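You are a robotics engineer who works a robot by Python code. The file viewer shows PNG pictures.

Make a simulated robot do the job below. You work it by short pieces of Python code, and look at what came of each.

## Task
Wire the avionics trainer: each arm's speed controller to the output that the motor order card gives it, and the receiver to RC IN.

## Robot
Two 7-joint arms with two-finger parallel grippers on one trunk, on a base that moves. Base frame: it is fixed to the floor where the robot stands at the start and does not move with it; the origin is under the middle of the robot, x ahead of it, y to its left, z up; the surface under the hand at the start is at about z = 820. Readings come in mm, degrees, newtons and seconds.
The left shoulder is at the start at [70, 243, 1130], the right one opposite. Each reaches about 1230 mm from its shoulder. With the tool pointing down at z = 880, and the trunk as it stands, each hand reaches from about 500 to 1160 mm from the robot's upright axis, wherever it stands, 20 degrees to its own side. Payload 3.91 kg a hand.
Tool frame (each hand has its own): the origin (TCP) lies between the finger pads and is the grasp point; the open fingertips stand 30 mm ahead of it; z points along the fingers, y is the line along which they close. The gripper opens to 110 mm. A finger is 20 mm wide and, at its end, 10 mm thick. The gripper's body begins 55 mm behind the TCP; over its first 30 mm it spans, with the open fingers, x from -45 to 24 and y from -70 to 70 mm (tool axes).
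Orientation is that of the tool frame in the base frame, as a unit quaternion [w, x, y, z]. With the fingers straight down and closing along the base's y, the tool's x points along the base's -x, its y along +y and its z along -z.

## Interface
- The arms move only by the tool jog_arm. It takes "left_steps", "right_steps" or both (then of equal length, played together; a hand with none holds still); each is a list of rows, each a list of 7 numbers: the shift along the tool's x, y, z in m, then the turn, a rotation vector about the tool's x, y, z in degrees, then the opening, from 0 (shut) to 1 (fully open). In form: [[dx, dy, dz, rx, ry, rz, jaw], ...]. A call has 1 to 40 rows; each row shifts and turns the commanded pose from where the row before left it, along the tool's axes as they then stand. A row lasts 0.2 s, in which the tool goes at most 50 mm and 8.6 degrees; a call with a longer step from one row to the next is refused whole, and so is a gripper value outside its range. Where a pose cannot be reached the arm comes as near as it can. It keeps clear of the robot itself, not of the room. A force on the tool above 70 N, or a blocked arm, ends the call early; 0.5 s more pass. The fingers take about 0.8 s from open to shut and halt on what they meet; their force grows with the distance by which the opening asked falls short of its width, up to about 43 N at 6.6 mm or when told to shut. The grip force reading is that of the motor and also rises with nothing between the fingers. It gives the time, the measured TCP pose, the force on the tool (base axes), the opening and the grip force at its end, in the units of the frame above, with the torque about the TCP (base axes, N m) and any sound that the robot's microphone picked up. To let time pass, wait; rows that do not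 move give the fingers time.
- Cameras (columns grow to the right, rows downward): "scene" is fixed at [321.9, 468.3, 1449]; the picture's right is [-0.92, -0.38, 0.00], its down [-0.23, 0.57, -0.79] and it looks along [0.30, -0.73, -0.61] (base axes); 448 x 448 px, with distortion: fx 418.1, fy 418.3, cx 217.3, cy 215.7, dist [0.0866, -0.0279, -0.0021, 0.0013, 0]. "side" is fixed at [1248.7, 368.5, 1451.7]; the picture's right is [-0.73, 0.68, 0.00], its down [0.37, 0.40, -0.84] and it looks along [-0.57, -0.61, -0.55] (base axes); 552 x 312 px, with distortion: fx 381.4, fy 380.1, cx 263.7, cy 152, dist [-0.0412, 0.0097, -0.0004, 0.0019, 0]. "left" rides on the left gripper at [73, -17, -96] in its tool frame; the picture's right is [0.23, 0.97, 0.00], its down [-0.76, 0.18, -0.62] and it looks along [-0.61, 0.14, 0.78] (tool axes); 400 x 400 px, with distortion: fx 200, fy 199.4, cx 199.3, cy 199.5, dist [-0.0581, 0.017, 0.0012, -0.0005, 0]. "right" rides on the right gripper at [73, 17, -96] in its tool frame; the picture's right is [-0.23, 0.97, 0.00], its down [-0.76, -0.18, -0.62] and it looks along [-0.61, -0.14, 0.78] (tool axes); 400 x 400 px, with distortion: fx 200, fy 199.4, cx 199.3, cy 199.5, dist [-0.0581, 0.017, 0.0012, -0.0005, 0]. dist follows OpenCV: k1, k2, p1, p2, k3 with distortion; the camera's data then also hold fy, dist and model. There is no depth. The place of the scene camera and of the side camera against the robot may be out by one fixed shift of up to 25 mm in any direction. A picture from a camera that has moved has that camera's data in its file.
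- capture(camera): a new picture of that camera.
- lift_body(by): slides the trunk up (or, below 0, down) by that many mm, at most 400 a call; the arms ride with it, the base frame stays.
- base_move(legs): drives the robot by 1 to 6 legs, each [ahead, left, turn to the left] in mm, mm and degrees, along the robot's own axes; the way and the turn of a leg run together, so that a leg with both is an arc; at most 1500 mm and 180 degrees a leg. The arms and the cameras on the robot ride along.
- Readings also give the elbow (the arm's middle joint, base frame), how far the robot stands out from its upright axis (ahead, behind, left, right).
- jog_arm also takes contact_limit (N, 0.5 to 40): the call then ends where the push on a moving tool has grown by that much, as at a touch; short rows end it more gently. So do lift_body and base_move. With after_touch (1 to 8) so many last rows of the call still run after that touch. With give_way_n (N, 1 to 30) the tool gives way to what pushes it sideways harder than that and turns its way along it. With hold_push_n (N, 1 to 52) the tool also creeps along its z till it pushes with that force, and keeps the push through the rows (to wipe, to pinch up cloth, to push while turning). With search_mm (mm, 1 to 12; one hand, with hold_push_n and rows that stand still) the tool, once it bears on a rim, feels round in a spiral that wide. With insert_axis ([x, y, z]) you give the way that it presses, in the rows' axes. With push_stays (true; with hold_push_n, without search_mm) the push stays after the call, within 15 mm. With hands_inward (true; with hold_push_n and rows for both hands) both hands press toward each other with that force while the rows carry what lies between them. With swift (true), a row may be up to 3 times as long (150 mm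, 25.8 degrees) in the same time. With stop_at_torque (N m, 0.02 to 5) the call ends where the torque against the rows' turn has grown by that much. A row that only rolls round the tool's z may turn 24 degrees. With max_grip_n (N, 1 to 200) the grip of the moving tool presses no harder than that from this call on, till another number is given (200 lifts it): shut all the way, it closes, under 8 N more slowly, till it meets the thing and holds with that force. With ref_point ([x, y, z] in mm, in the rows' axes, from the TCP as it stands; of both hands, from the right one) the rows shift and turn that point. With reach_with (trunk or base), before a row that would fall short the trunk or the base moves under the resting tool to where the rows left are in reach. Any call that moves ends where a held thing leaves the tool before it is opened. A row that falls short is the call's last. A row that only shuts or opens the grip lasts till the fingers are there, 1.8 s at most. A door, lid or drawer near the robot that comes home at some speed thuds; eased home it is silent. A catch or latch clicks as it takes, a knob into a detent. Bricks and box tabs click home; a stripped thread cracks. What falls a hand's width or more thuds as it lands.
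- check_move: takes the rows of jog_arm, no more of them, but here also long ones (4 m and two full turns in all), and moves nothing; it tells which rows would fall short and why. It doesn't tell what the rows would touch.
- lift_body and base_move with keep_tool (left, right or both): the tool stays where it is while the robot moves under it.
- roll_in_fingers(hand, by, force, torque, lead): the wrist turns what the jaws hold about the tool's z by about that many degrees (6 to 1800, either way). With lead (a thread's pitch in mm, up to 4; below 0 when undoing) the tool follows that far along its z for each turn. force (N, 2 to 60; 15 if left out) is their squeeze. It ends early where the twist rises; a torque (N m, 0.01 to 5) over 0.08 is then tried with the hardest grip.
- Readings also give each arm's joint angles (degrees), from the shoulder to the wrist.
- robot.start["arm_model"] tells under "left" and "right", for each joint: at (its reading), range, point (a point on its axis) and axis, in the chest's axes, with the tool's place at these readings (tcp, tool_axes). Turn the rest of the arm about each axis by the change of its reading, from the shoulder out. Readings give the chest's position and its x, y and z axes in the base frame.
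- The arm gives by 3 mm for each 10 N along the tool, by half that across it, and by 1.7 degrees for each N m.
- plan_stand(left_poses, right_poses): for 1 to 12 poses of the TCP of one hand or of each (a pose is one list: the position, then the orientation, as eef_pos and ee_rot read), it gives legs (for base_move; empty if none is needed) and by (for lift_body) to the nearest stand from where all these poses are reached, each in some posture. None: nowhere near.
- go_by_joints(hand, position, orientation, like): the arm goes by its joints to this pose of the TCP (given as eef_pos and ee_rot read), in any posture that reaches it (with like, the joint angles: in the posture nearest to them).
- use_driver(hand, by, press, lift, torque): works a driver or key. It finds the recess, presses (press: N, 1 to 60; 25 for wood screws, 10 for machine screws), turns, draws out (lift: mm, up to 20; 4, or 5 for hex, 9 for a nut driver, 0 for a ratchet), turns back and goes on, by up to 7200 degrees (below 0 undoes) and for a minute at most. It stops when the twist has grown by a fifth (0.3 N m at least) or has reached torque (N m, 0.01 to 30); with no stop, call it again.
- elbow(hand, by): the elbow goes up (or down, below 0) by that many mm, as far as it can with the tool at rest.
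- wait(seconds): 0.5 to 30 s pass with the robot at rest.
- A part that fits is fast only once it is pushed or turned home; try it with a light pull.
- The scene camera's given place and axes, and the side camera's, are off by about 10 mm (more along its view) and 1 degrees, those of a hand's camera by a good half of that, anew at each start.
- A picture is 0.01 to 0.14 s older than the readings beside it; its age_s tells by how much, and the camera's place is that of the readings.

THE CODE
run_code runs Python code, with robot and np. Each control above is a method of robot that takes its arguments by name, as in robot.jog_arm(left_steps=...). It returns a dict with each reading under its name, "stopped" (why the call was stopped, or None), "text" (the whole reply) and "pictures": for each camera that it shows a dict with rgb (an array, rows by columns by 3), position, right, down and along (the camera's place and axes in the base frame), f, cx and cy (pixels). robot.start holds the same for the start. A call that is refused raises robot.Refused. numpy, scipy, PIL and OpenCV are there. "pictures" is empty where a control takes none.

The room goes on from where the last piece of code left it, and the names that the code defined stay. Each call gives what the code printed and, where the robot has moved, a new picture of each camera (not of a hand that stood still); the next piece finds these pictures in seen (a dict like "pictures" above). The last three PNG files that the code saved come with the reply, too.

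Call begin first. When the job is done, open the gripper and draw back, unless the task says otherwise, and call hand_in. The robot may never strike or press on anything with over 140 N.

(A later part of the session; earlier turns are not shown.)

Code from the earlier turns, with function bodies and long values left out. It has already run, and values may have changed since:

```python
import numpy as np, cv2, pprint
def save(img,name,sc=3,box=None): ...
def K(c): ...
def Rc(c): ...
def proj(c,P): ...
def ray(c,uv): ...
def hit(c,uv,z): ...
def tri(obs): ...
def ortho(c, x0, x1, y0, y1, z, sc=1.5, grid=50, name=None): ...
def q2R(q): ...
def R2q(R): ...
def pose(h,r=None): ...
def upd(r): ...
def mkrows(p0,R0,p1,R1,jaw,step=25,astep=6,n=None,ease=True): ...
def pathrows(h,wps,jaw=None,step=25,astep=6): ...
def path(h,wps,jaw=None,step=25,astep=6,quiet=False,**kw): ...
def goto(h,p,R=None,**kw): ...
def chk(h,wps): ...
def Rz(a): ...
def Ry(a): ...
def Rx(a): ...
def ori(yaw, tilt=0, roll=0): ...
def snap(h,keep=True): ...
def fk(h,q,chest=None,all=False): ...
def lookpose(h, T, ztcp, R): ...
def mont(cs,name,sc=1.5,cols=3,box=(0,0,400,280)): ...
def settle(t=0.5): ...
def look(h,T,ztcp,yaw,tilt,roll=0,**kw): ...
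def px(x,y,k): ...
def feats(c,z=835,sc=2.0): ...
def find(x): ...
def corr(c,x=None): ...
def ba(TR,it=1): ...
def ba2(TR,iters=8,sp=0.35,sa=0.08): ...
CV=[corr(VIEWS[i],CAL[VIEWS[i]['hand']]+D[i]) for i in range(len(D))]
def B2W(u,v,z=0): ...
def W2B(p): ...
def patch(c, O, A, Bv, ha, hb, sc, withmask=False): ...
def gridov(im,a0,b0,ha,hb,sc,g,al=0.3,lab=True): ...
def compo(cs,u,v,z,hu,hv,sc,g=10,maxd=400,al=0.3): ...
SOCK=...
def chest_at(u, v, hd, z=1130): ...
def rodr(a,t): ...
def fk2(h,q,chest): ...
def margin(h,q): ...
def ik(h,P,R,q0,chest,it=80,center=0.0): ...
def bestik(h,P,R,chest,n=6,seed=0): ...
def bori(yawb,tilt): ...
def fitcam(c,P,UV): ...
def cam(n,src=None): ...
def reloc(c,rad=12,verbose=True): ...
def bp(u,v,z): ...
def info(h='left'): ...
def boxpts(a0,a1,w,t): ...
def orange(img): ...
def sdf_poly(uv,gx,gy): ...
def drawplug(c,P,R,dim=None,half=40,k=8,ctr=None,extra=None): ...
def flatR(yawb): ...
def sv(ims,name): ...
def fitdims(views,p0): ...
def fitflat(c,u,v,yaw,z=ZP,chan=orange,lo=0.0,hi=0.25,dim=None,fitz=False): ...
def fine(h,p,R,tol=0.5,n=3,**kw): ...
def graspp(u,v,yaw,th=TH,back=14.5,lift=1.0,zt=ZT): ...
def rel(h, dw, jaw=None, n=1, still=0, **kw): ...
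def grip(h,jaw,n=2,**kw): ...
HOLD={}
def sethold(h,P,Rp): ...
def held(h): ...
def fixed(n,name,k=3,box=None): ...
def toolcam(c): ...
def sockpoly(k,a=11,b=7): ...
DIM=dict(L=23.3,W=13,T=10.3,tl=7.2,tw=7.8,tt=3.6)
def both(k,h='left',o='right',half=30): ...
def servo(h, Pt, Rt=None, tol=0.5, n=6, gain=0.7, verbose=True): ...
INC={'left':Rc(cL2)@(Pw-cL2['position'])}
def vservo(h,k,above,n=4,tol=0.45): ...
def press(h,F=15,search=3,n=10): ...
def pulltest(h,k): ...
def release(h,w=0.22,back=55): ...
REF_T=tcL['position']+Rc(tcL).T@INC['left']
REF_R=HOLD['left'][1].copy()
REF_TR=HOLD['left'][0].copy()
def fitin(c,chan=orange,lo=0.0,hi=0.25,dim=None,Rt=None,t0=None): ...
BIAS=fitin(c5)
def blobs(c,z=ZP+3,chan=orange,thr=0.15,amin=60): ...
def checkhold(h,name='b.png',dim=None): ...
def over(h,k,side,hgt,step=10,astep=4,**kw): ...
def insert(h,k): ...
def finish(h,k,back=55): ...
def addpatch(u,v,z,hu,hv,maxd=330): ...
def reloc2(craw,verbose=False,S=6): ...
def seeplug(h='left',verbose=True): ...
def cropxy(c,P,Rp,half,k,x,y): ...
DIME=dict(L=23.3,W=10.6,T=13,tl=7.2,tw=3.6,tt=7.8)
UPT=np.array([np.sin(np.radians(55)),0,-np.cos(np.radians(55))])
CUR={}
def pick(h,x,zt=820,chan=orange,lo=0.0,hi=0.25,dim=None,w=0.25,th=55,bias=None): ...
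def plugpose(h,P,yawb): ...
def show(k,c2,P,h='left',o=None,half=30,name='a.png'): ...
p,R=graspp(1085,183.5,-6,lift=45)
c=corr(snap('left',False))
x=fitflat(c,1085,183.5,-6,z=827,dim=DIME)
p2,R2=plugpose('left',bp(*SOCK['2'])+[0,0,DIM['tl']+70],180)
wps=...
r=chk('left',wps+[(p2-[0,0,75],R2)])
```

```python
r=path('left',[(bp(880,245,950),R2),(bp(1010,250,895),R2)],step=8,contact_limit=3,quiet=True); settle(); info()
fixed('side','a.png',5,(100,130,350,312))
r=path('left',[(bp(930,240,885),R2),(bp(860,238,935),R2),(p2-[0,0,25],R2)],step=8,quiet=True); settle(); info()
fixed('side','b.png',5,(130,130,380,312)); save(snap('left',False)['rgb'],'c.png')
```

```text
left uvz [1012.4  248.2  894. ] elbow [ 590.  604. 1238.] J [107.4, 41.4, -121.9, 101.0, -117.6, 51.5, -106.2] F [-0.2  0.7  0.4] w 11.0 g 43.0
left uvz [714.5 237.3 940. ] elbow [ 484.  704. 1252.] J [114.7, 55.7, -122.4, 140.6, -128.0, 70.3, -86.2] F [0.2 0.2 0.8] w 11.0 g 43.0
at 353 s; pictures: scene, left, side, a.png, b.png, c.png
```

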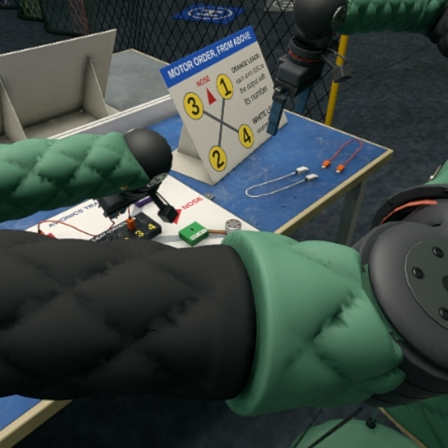

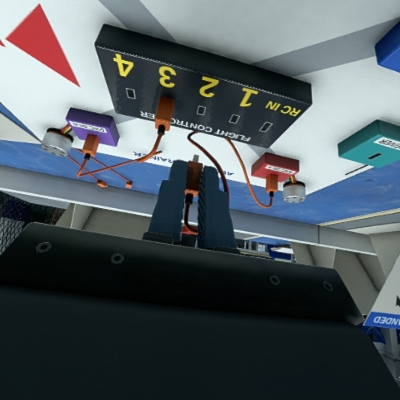

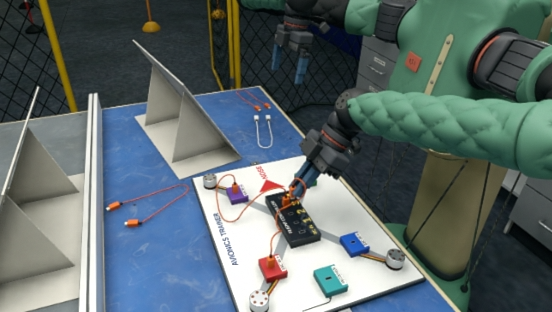

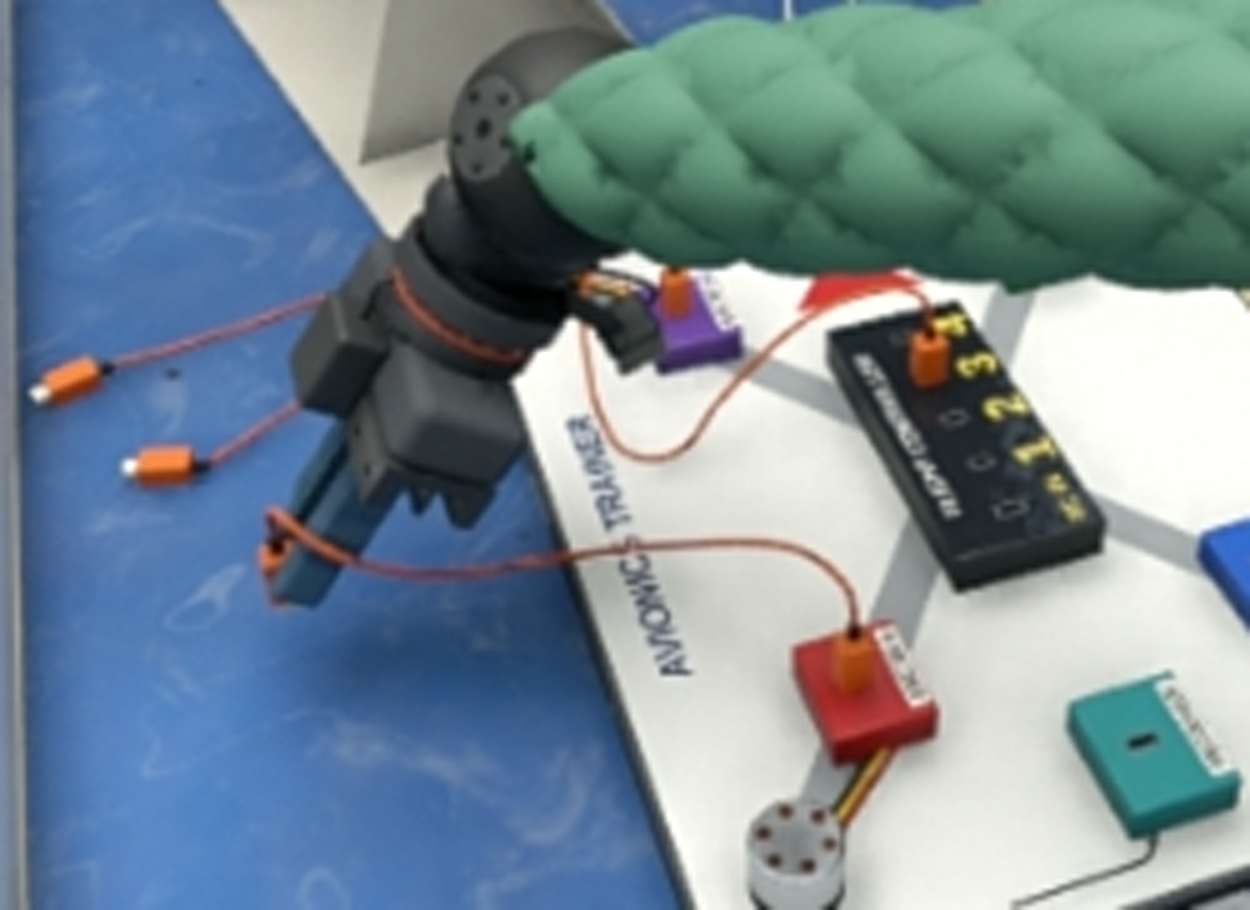

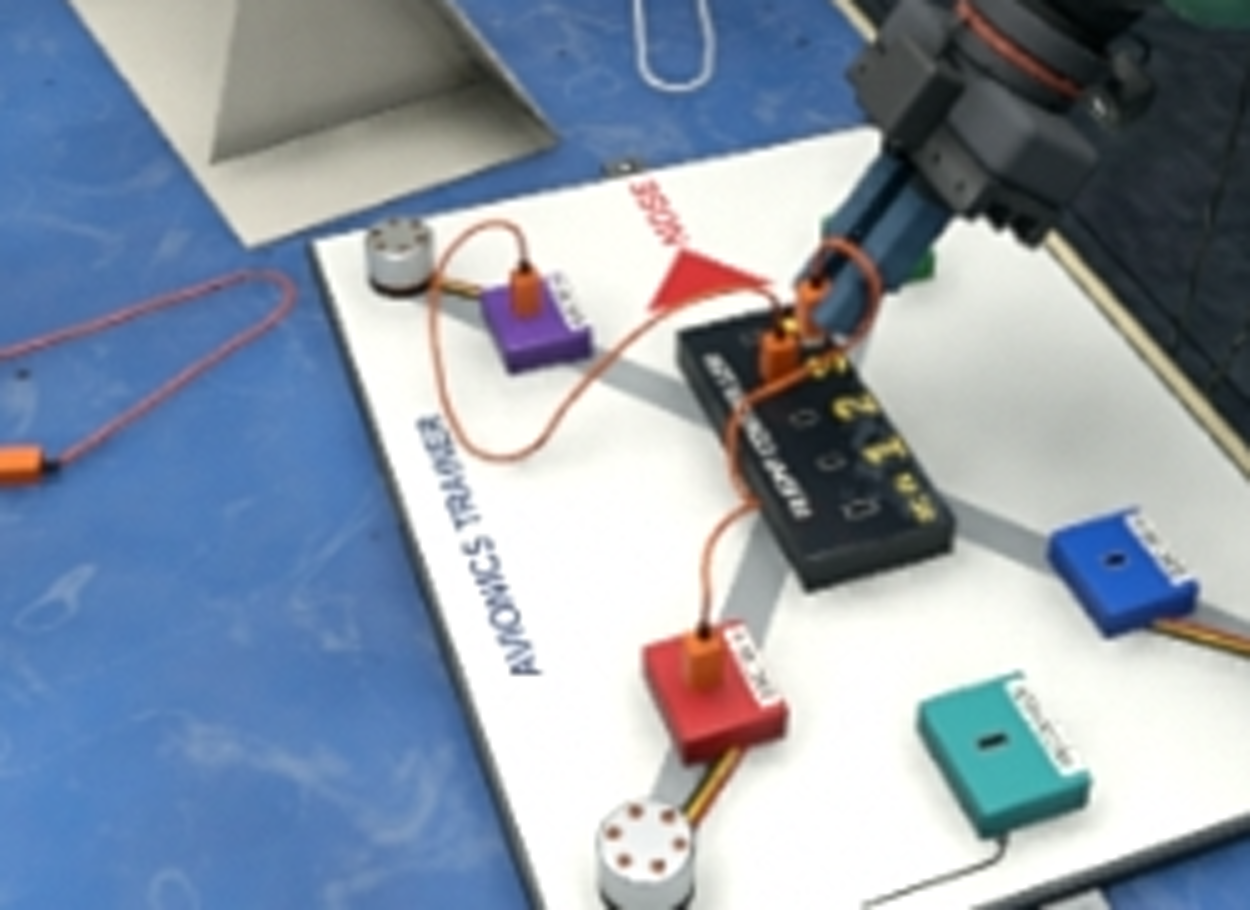

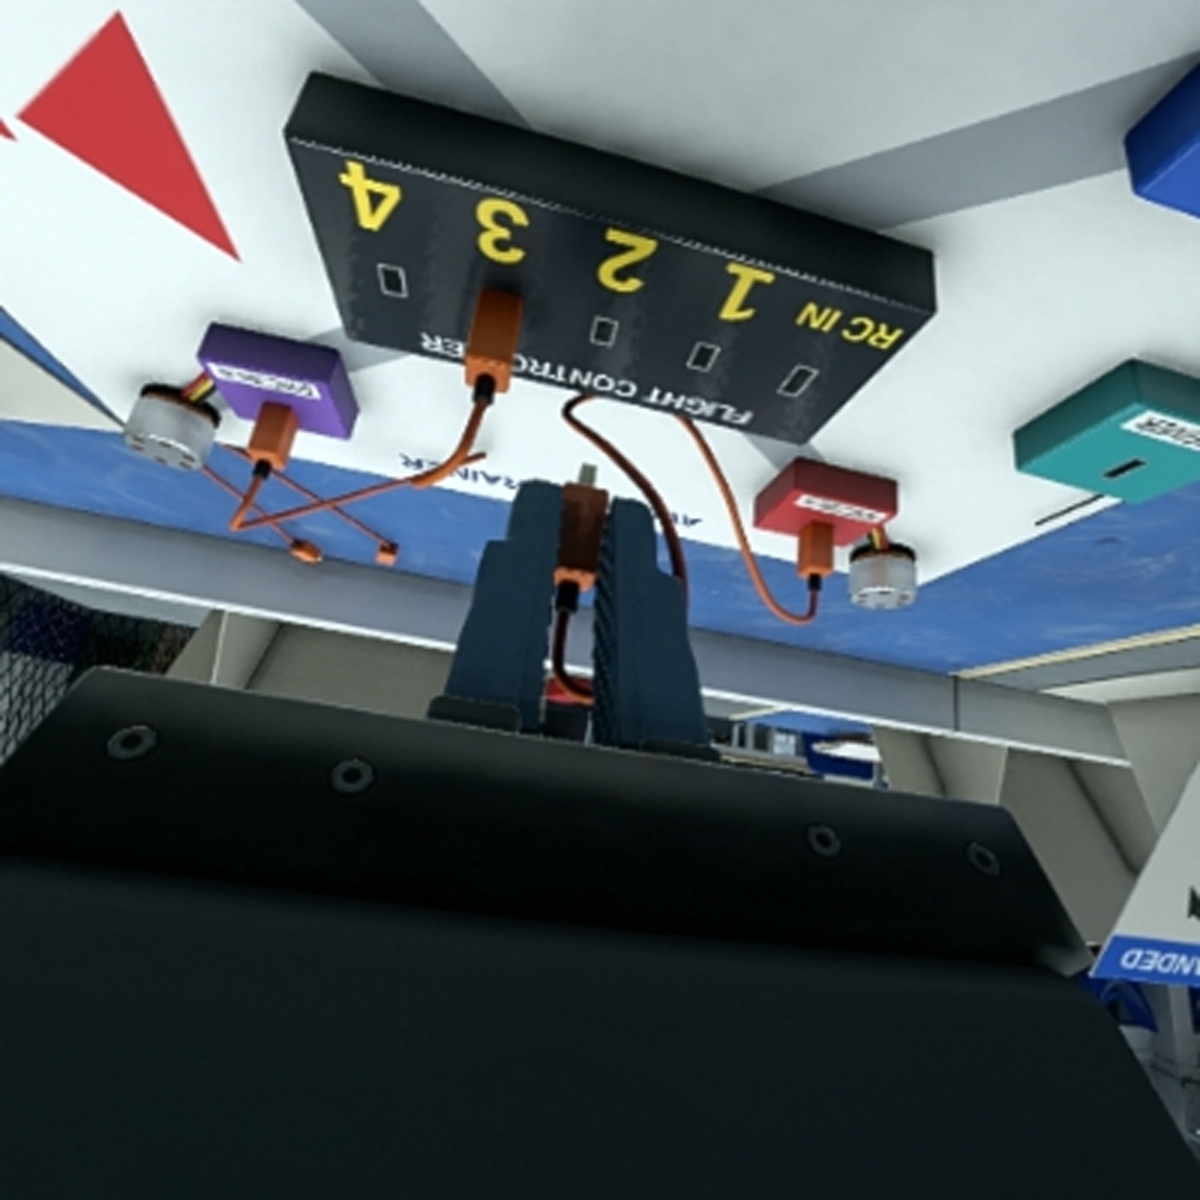

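```python
r=over('left','2',180,7,step=6,contact_limit=4); info()
c2,P=vservo('left','2',2.5,n=3,tol=0.7); show('2',c2,P,half=40)
fixed('side','b.png',5,(130,130,380,312));
```

```text
left uvz [714.5 235.7 902.2] elbow [ 502.  693. 1235.] J [111.6, 54.3, -124.6, 140.0, -133.0, 69.7, -83.6] F [-0.1 -0.  -1. ] w 11.0 g 43.8
   patches 7 med 0.14 shift [-1.4  0.   0.1]
  seen off [-0.5  0.7  5.3] read off [-1.5 -0.5  4.6]
   patches 7 med 0.15 shift [-0.7 -0.8 -1. ]
  seen off [0.7 0.5 0.6] read off [-0.5 -1.6 -0.7]
   patches 6 med 0.13 shift [-1.1 -0.2 -1.8]
  seen off [-0.3 -0.   0.1] read off [-0.6 -1.7 -1.6]
at 358 s; pictures: scene, left, side, a.png, b.png
```

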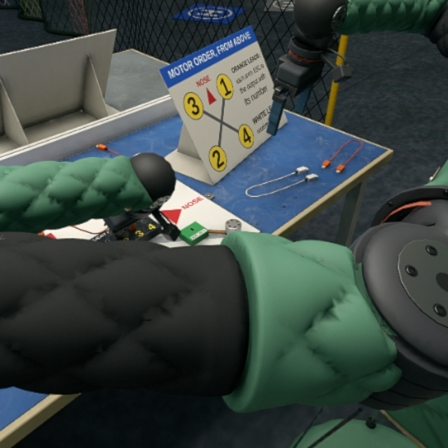

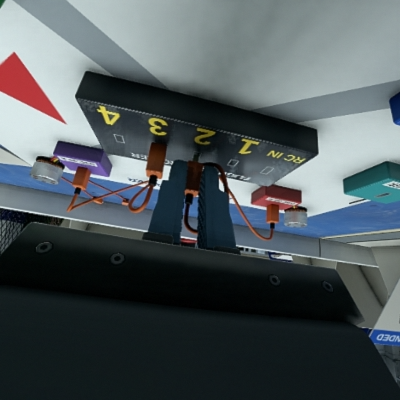

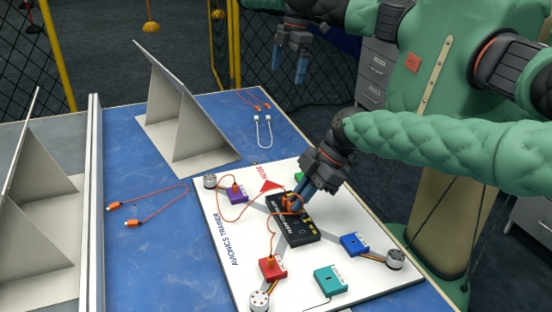

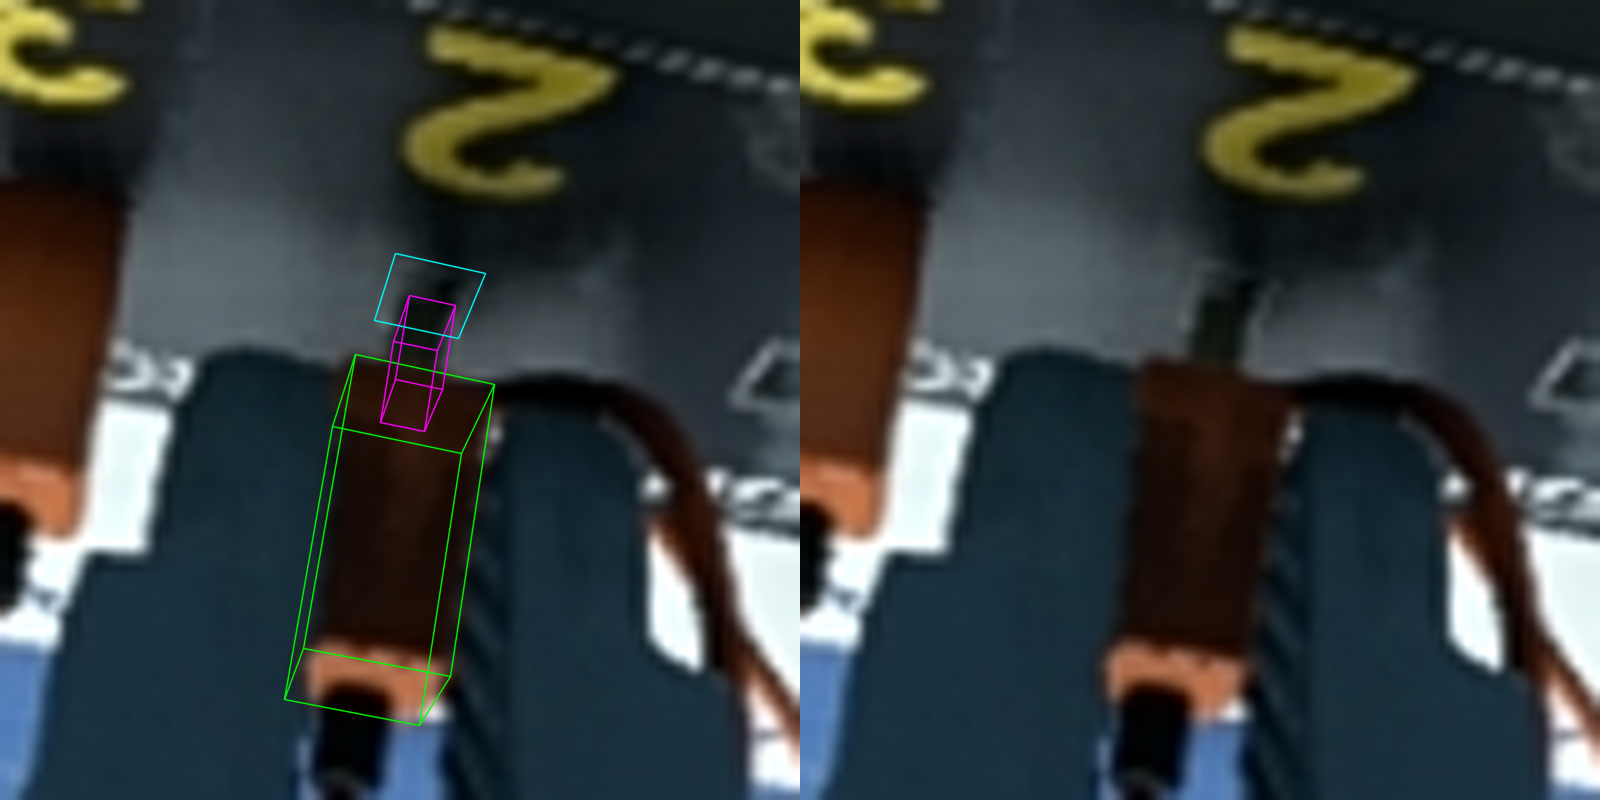

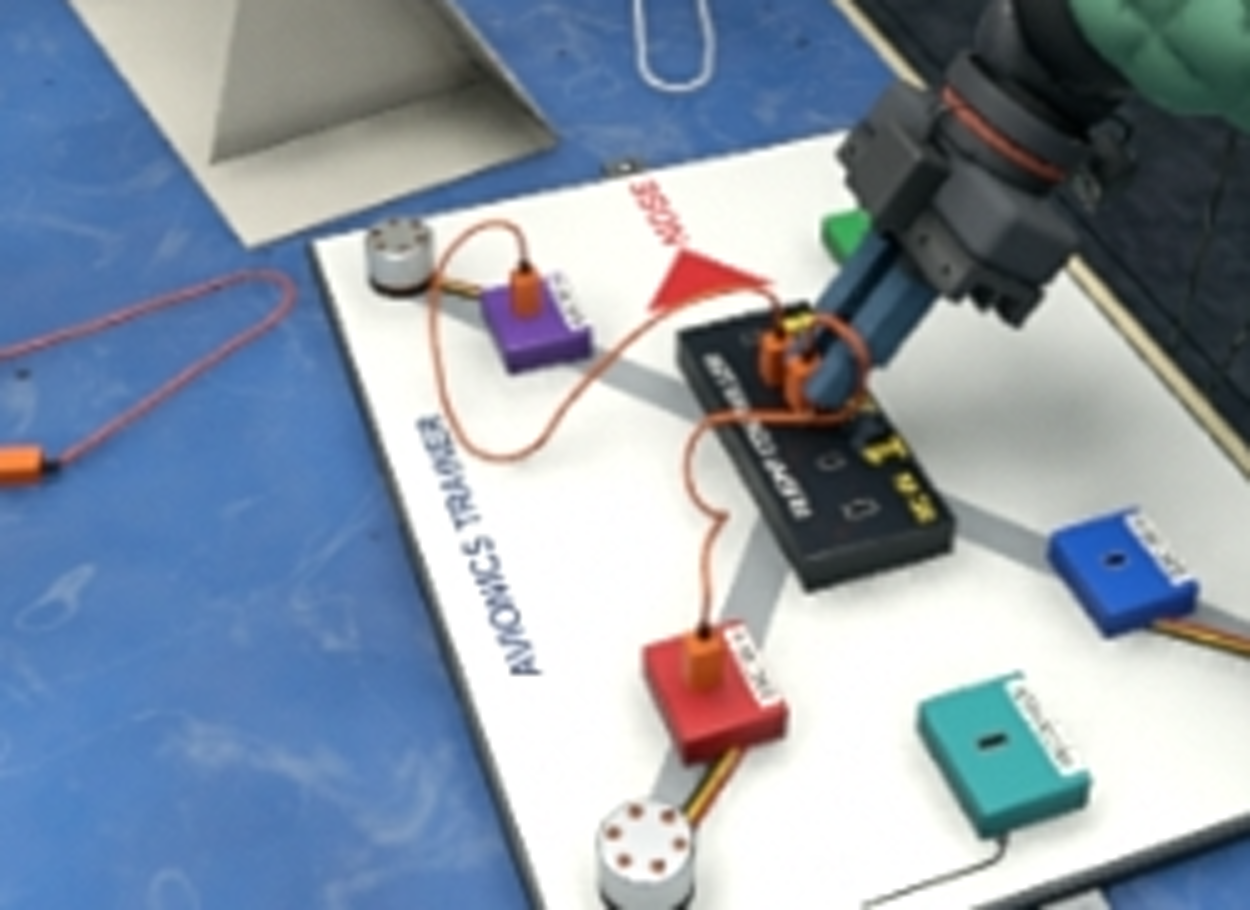

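```python
def finish(h,k,back=55,w=0.22):
    pulltest(h,k); press(h,10,0,n=6); release(h,back=back,w=w)
ok,d=insert('left','2')
if ok and d[2]<1.8:
    finish('left','2',back=70,w=0.16)
    fixed('side','b.png',5,(130,130,380,312)); cB=snap('left',False); save(cB['rgb'],'c.png')
```

```text
STOPPED: stopped in row 10 (left hand): it sank and bears again, or is held from two sides; the commanded pose is now the measured one
heard: snap
the left tool went since the first touch: [-1.0, 0.2, -5.8]
   patches 6 med 0.22 shift [-1.6 -0.7 -0.3]
plug over socket [-0.5  0.5  1. ]
STOPPED: stopped in row 5 (left hand): the force on the tool changed by as much as was asked; the commanded pose now lies on the row's line, as far along as the tool got
   patches 5 med 0.12 shift [-0.4 -0.8 -0.4]
pull: Fz before 1.2 after [0.78, -0.89, 0.64] plug over socket [-0.4  0.5  1. ]
force before release [-0.4 -1.3  8.7]
left uvz [683.4 234.2 927.5] elbow [ 486.  708. 1240.] J [112.5, 55.9, -122.4, 144.7, -133.2, 74.1, -81.9] F [-0.6 -0.7  0.2] w 17.7 g 0.1
at 371 s; pictures: scene, left, side, a.png, b.png, c.png
```

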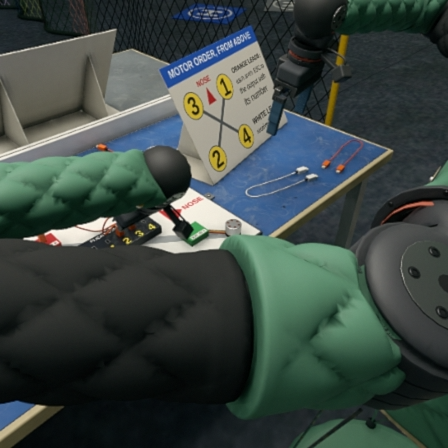

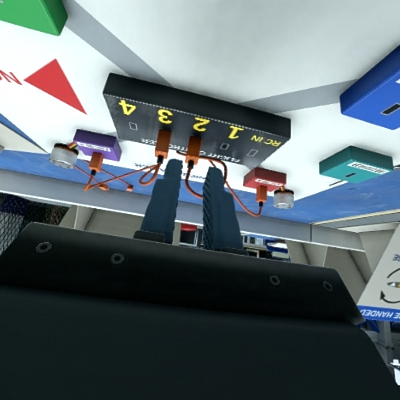

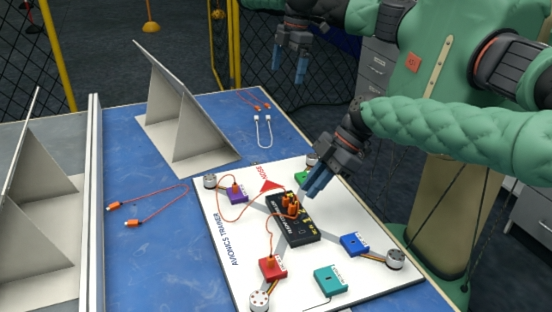

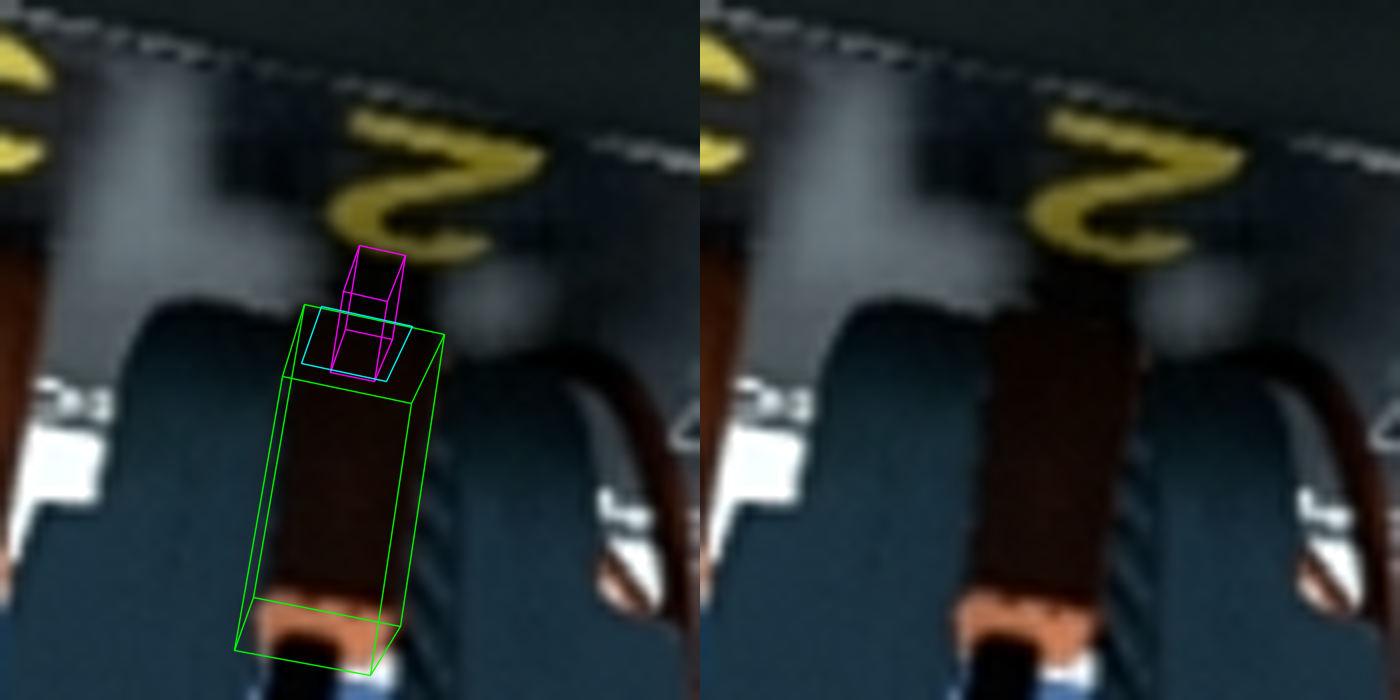

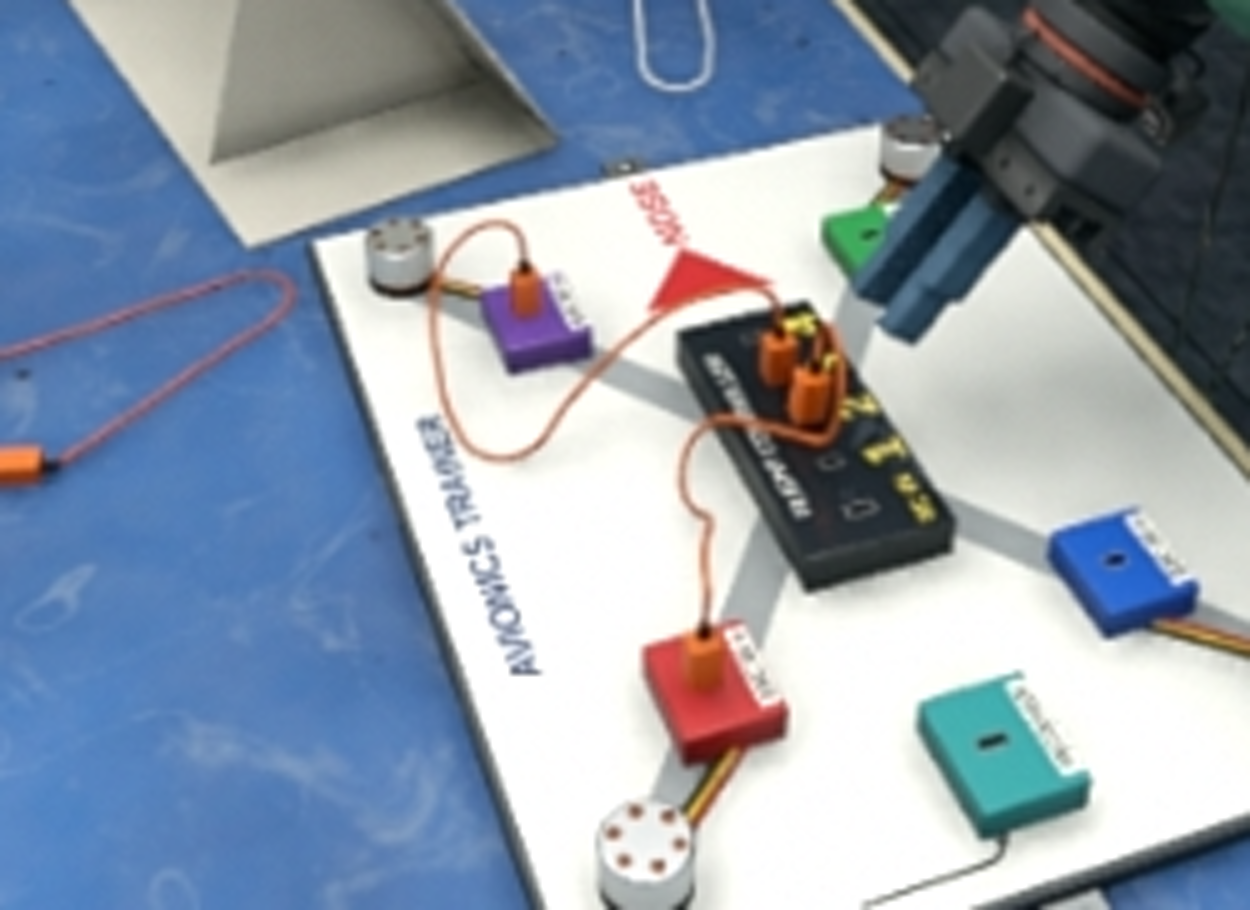

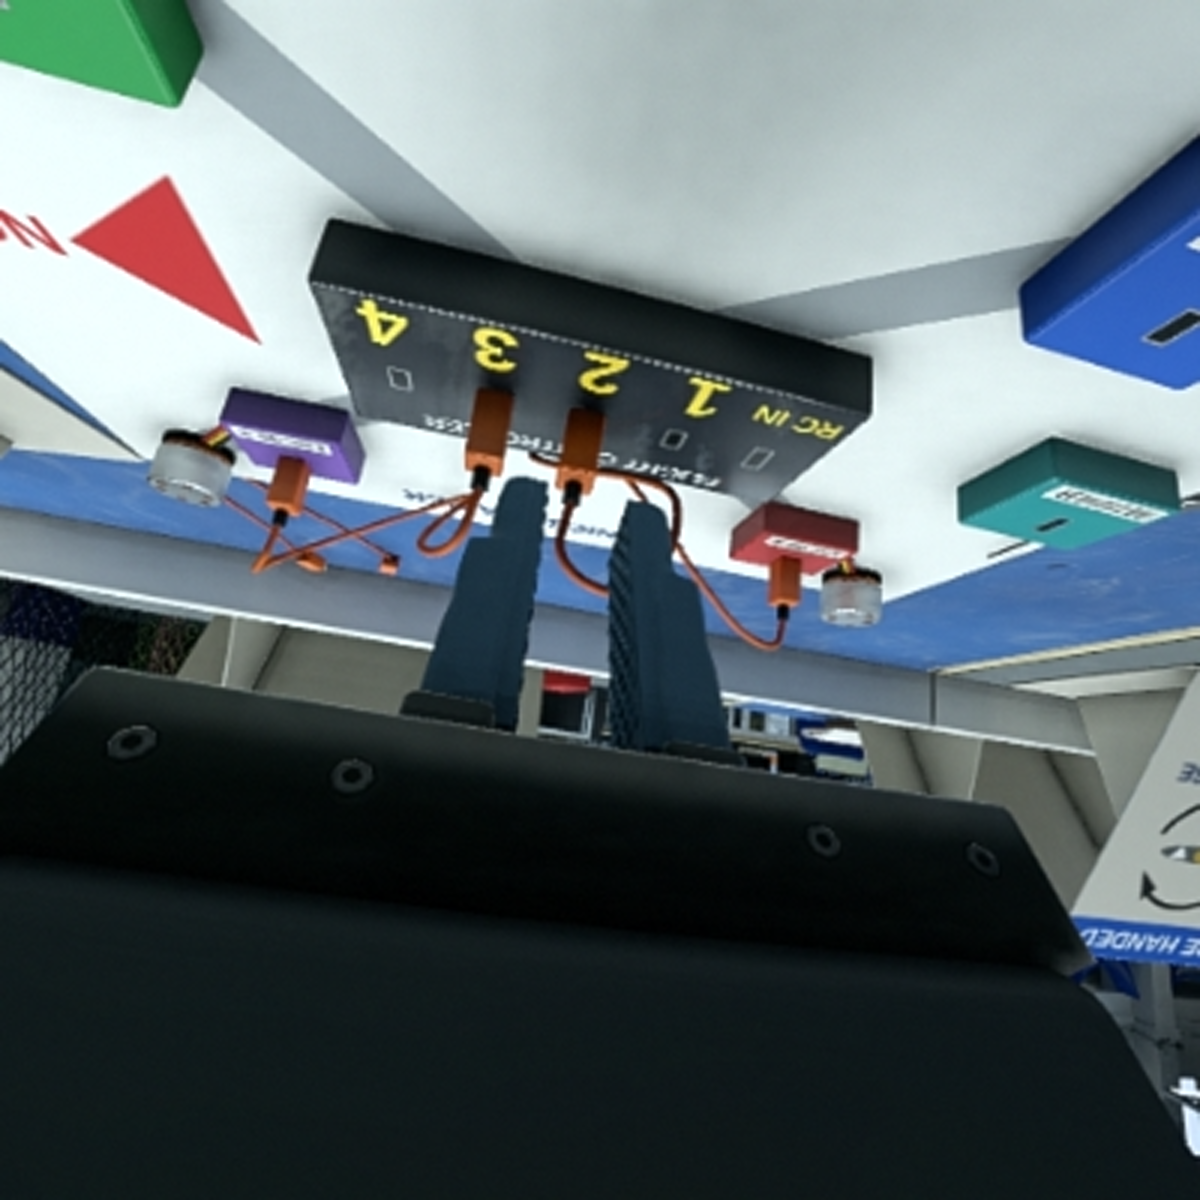

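```python
goto('left',bp(730,270,985),bori(-150,-15),quiet=True)
goto('left',bp(735,285,965),bori(-90,20),quiet=True,jaw=1.0); settle(); info()
cT=snap('left',False); cT2=reloc2(cT,True)[0]; save(cT['rgb'],'a.png',4,(50,0,350,260))
cB2=reloc2(cB,True)[0]
O1=cv2.GaussianBlur(orange(cB['rgb']),(0,0),0.7)
```

```text
left uvz [735.6 285.8 964.8] elbow [ 429.  750. 1216.] J [111.1, 64.6, -112.8, 123.8, -73.1, 65.3, -36.1] F [ 0.8  0.9 -0.2] w 109.9 g 0.1
   patches 11 med 0.1 shift [-0.8  0.5  0.1]
   patches 10 med 0.09 shift [-0.   1.1 -1.6]
at 376 s; pictures: scene, left, side, a.png
```

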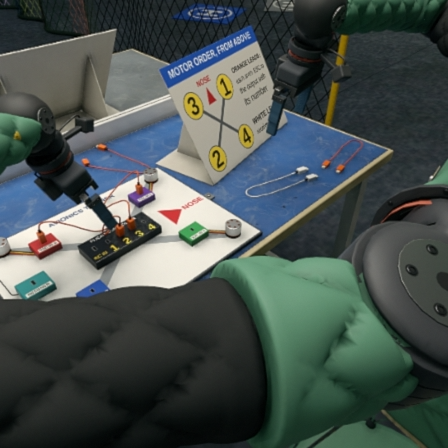

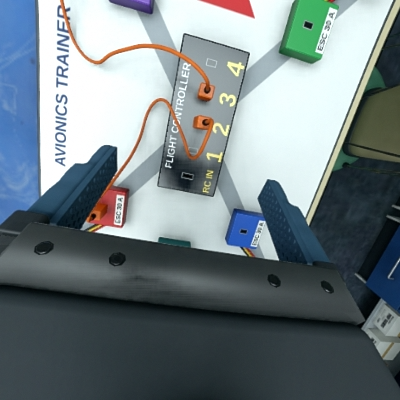

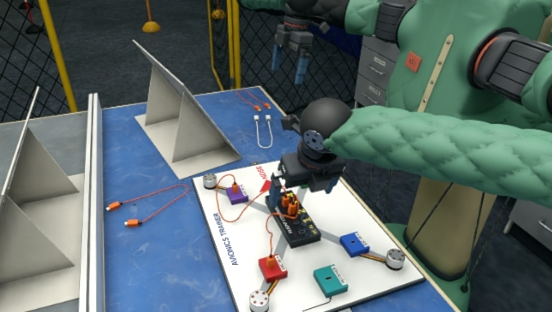

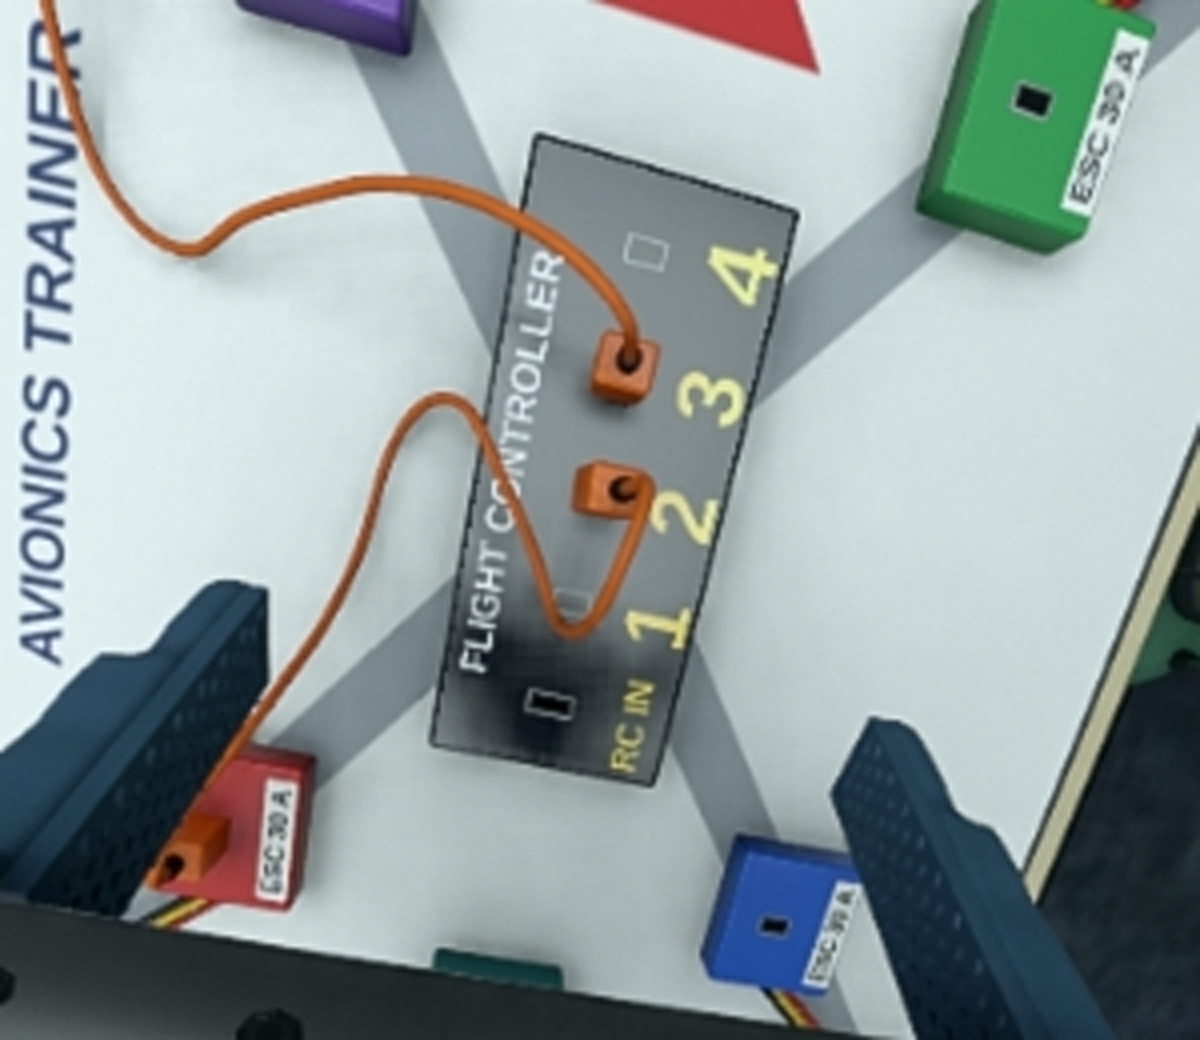

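```python
R=bori(-180,-5)
goto('left',bp(695,265,965),bori(-140,0),quiet=True,jaw=0.0)
goto('left',bp(695,265,935),R,quiet=True); goto('left',bp(695,264,900),R,step=6,quiet=True,contact_limit=4); settle(); info()
r=path('left',[(bp(732,264,900),R),(bp(755,259,900),R),(bp(775,245,900),R),(bp(785,228,900),R)],step=4,contact_limit=3,quiet=True); settle(); info()
fixed('side','b.png',5,(130,130,380,312))
r=path('left',[(bp(772,255,905),R),(bp(760,275,965),R)],step=6,contact_limit=3,quiet=True)
goto('left',bp(735,285,965),bori(-90,20),quiet=True,jaw=1.0); settle()
cT=snap('left',False); save(cT['rgb'],'a.png',4,(50,0,350,260))
```

```text
left uvz [695.1 262.5 900. ] elbow [ 486.  712. 1220.] J [109.1, 57.4, -116.6, 131.7, -94.7, 74.1, -106.7] F [-0.1  0.3 -0.4] w 0.0 g 30.7
left uvz [783.2 228.9 900.7] elbow [ 541.  663. 1228.] J [107.6, 49.5, -115.2, 120.3, -91.4, 72.1, -110.6] F [-0.1 -0.1 -0.6] w 0.0 g 31.0
at 397 s; pictures: scene, side, b.png, a.png
```

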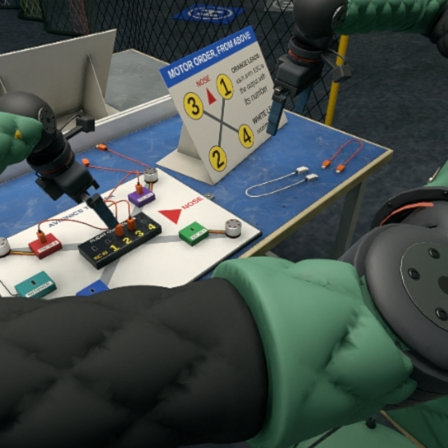

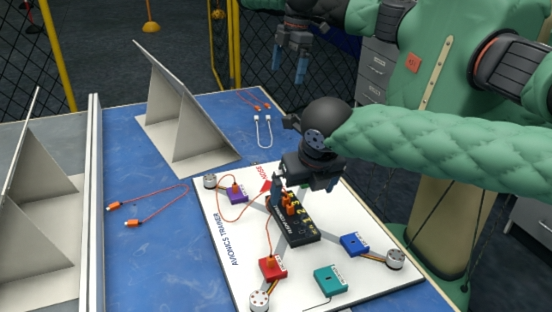

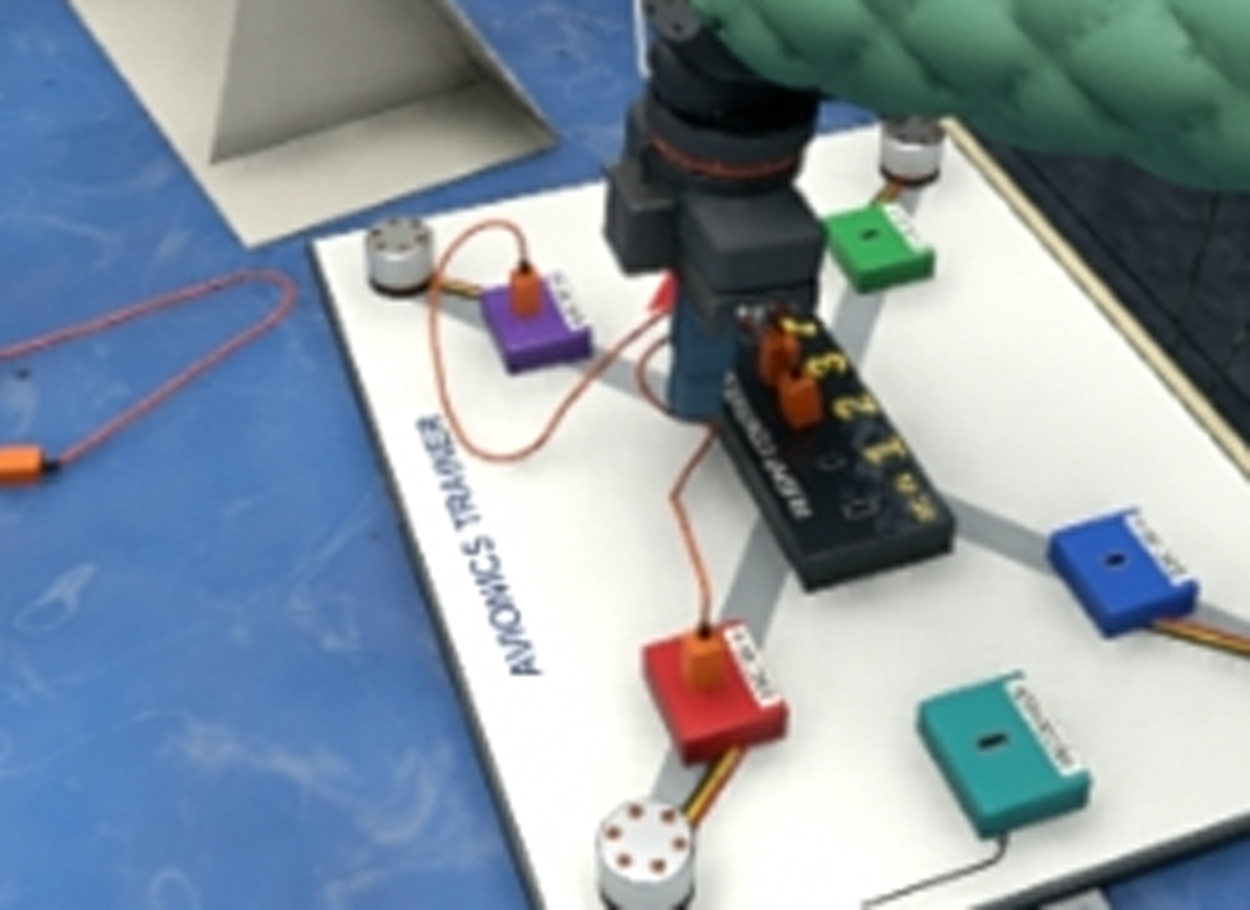

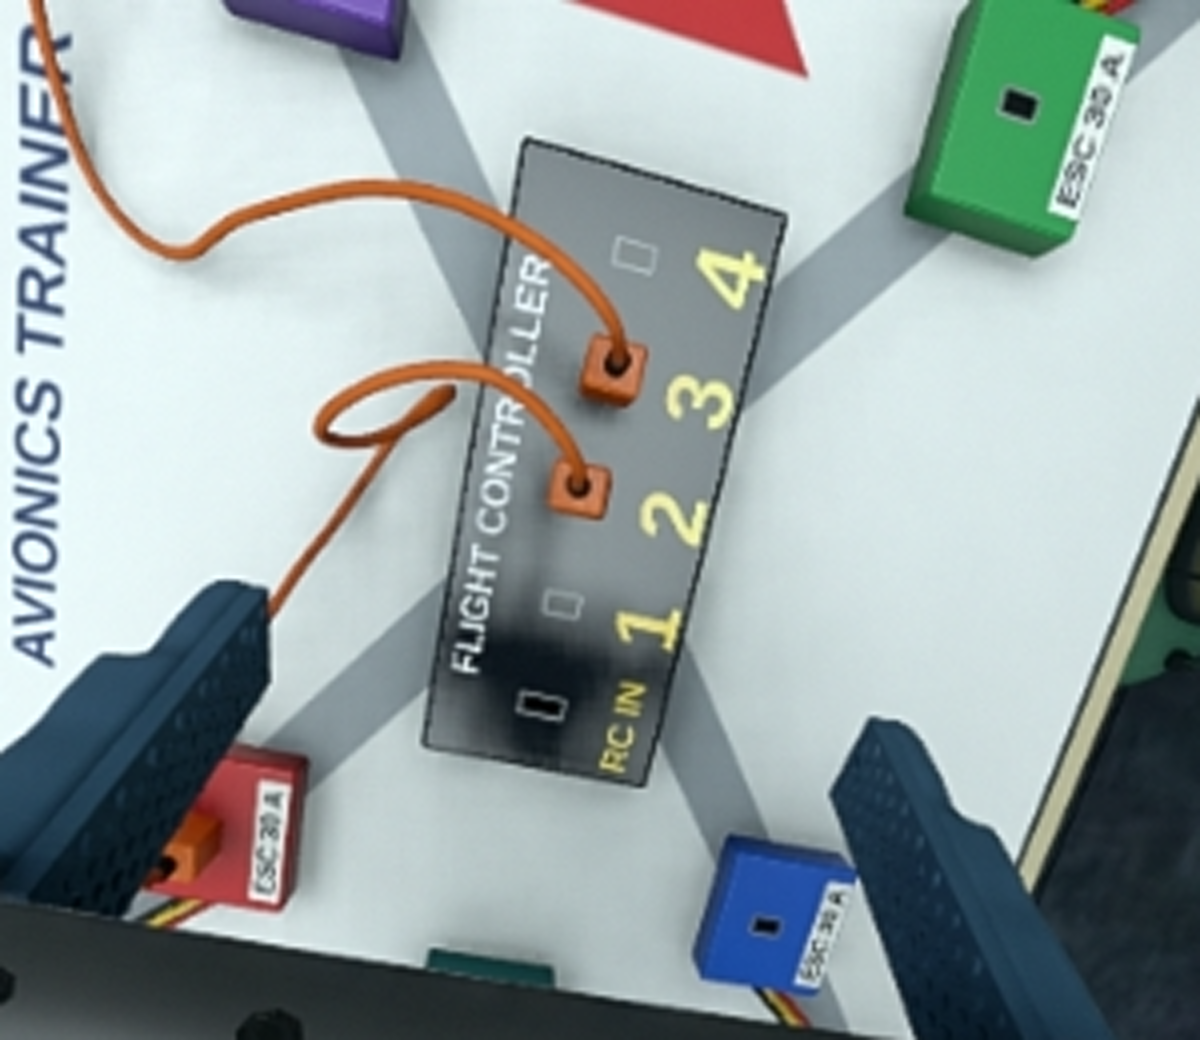

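```python
goto('left',bp(720,420,1040),bori(-90,30),quiet=True); info()
REFT={'left':REF_T.copy(),'right':np.array([2.6,0.0,39.2])}; BIASH={'left':BIAS.copy(),'right':BIAS*[1,-1]}
def pick(h,x,zt=820,chan=orange,lo=0.0,hi=0.25,dim=None,w=0.25,th=55,bias=None):
    dim=dim or DIM; dT=(dim['T']-10.3)/2*0.75; zp=zt+5.8+dT; T0=REFT[h]+UPT*dT; bias=BIASH[h] if bias is None else bias
    p,R=graspp(x[0],x[1],x[2],th=th,back=15.5,lift=14,zt=zt)
    r=goto(h,p,R,step=8,jaw=w,contact_limit=6,quiet=True); settle()
    if r['stopped']: info(h); return None
    craw=snap(h,False); c=corr(craw); x=fitflat(c,*x,z=zp,chan=chan,lo=lo,hi=hi,dim=dim); print('fit',np.round(x,1))
    tc=toolcam(craw); Pt=tc['position']+Rc(tc).T@Rc(c)@(bp(x[0],x[1],zp)-c['position'])
    pp,RR=pose(h); d=W2B(RR@(Pt-(T0+REF_R[:,0]*bias[0]+[0,bias[1]*0.5,0]))); print('to go',np.round(d,1))
    im0=drawplug(c,bp(x[0],x[1],zp),flatR(x[2]),dim,half=35)[0]
    if np.linalg.norm(d[:2])>6: sv([im0],'a.png'); return None
    R=bori(x[2],th)
    goto(h,pp+B2W(d[0],d[1],-5),R,step=3,quiet=True)
    r=rel(h,(0,0,-14),n=14,contact_limit=3)
    pp,RR=pose(h); zc=(pp+RR@np.array([-10,0,30.]))[2]; print('corner z',round(zc,1))
    if abs(zc-zt)>3: sv([im0],'a.png'); info(h); return None
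    rel(h,(0,0,0.8),still=1); grip(h,(dim['W']+5.5)/110); grip(h,0.0,3); settle(); info(h)
    c5=snap(h,False); f=fitin(c5,chan,lo,hi,dim,t0=T0); print('in hand',np.round(f-bias,1))
    sh=REF_R[:,0]*(f[0]-bias[0])+UPT*dT; dy=np.array([0,(f[1]-bias[1]) if h=='right' else 0,0])
    HOLD[h]=(REF_TR+sh,REF_R.copy()); tc=toolcam(c5); INC[h]=Rc(tc)@(REFT[h]+sh+dy-tc['position']); CUR['dim']=dim
    sv([im0,drawplug(tc,REFT[h]+sh+dy,REF_R,dim,half=35)[0]],'a.png')
    return c5
import inspect
xD=fitflat(CV[22],611,-315,100); print(xD)
pD,RDg=graspp(*xD,lift=50)
HOLD['right']=(REF_TR.copy(),REF_R.copy())
pg,Rg=plugpose('right',bp(*SOCK['green'])+[0,0,40],-90)
wpsD=[(bp(620,-330,1000),bori(140,20)),(pD,RDg)]
chk('right',wpsD+[(pD-[0,0,50],RDg)])
chk('right',wpsD+[(bp(590,-380,1230),bori(110,30)),(bp(590,-170,1230),bori(160,0)),(bp(590,-60,1080),bori(220,-20)),(pg,Rg),(pg-[0,0,40],Rg)]);
```

```text
left uvz [ 720.3  420.2 1039.8] elbow [ 304.  797. 1179.] J [116.0, 79.6, -109.1, 119.3, -59.8, 74.4, -53.3] F [-0.5 -0.4  0.2] w 109.8 g 0.0
[ 611.62182266 -327.32702581  100.39155657]
every row is in reach
every row is in reach
at 399 s; pictures: scene, left, side
```

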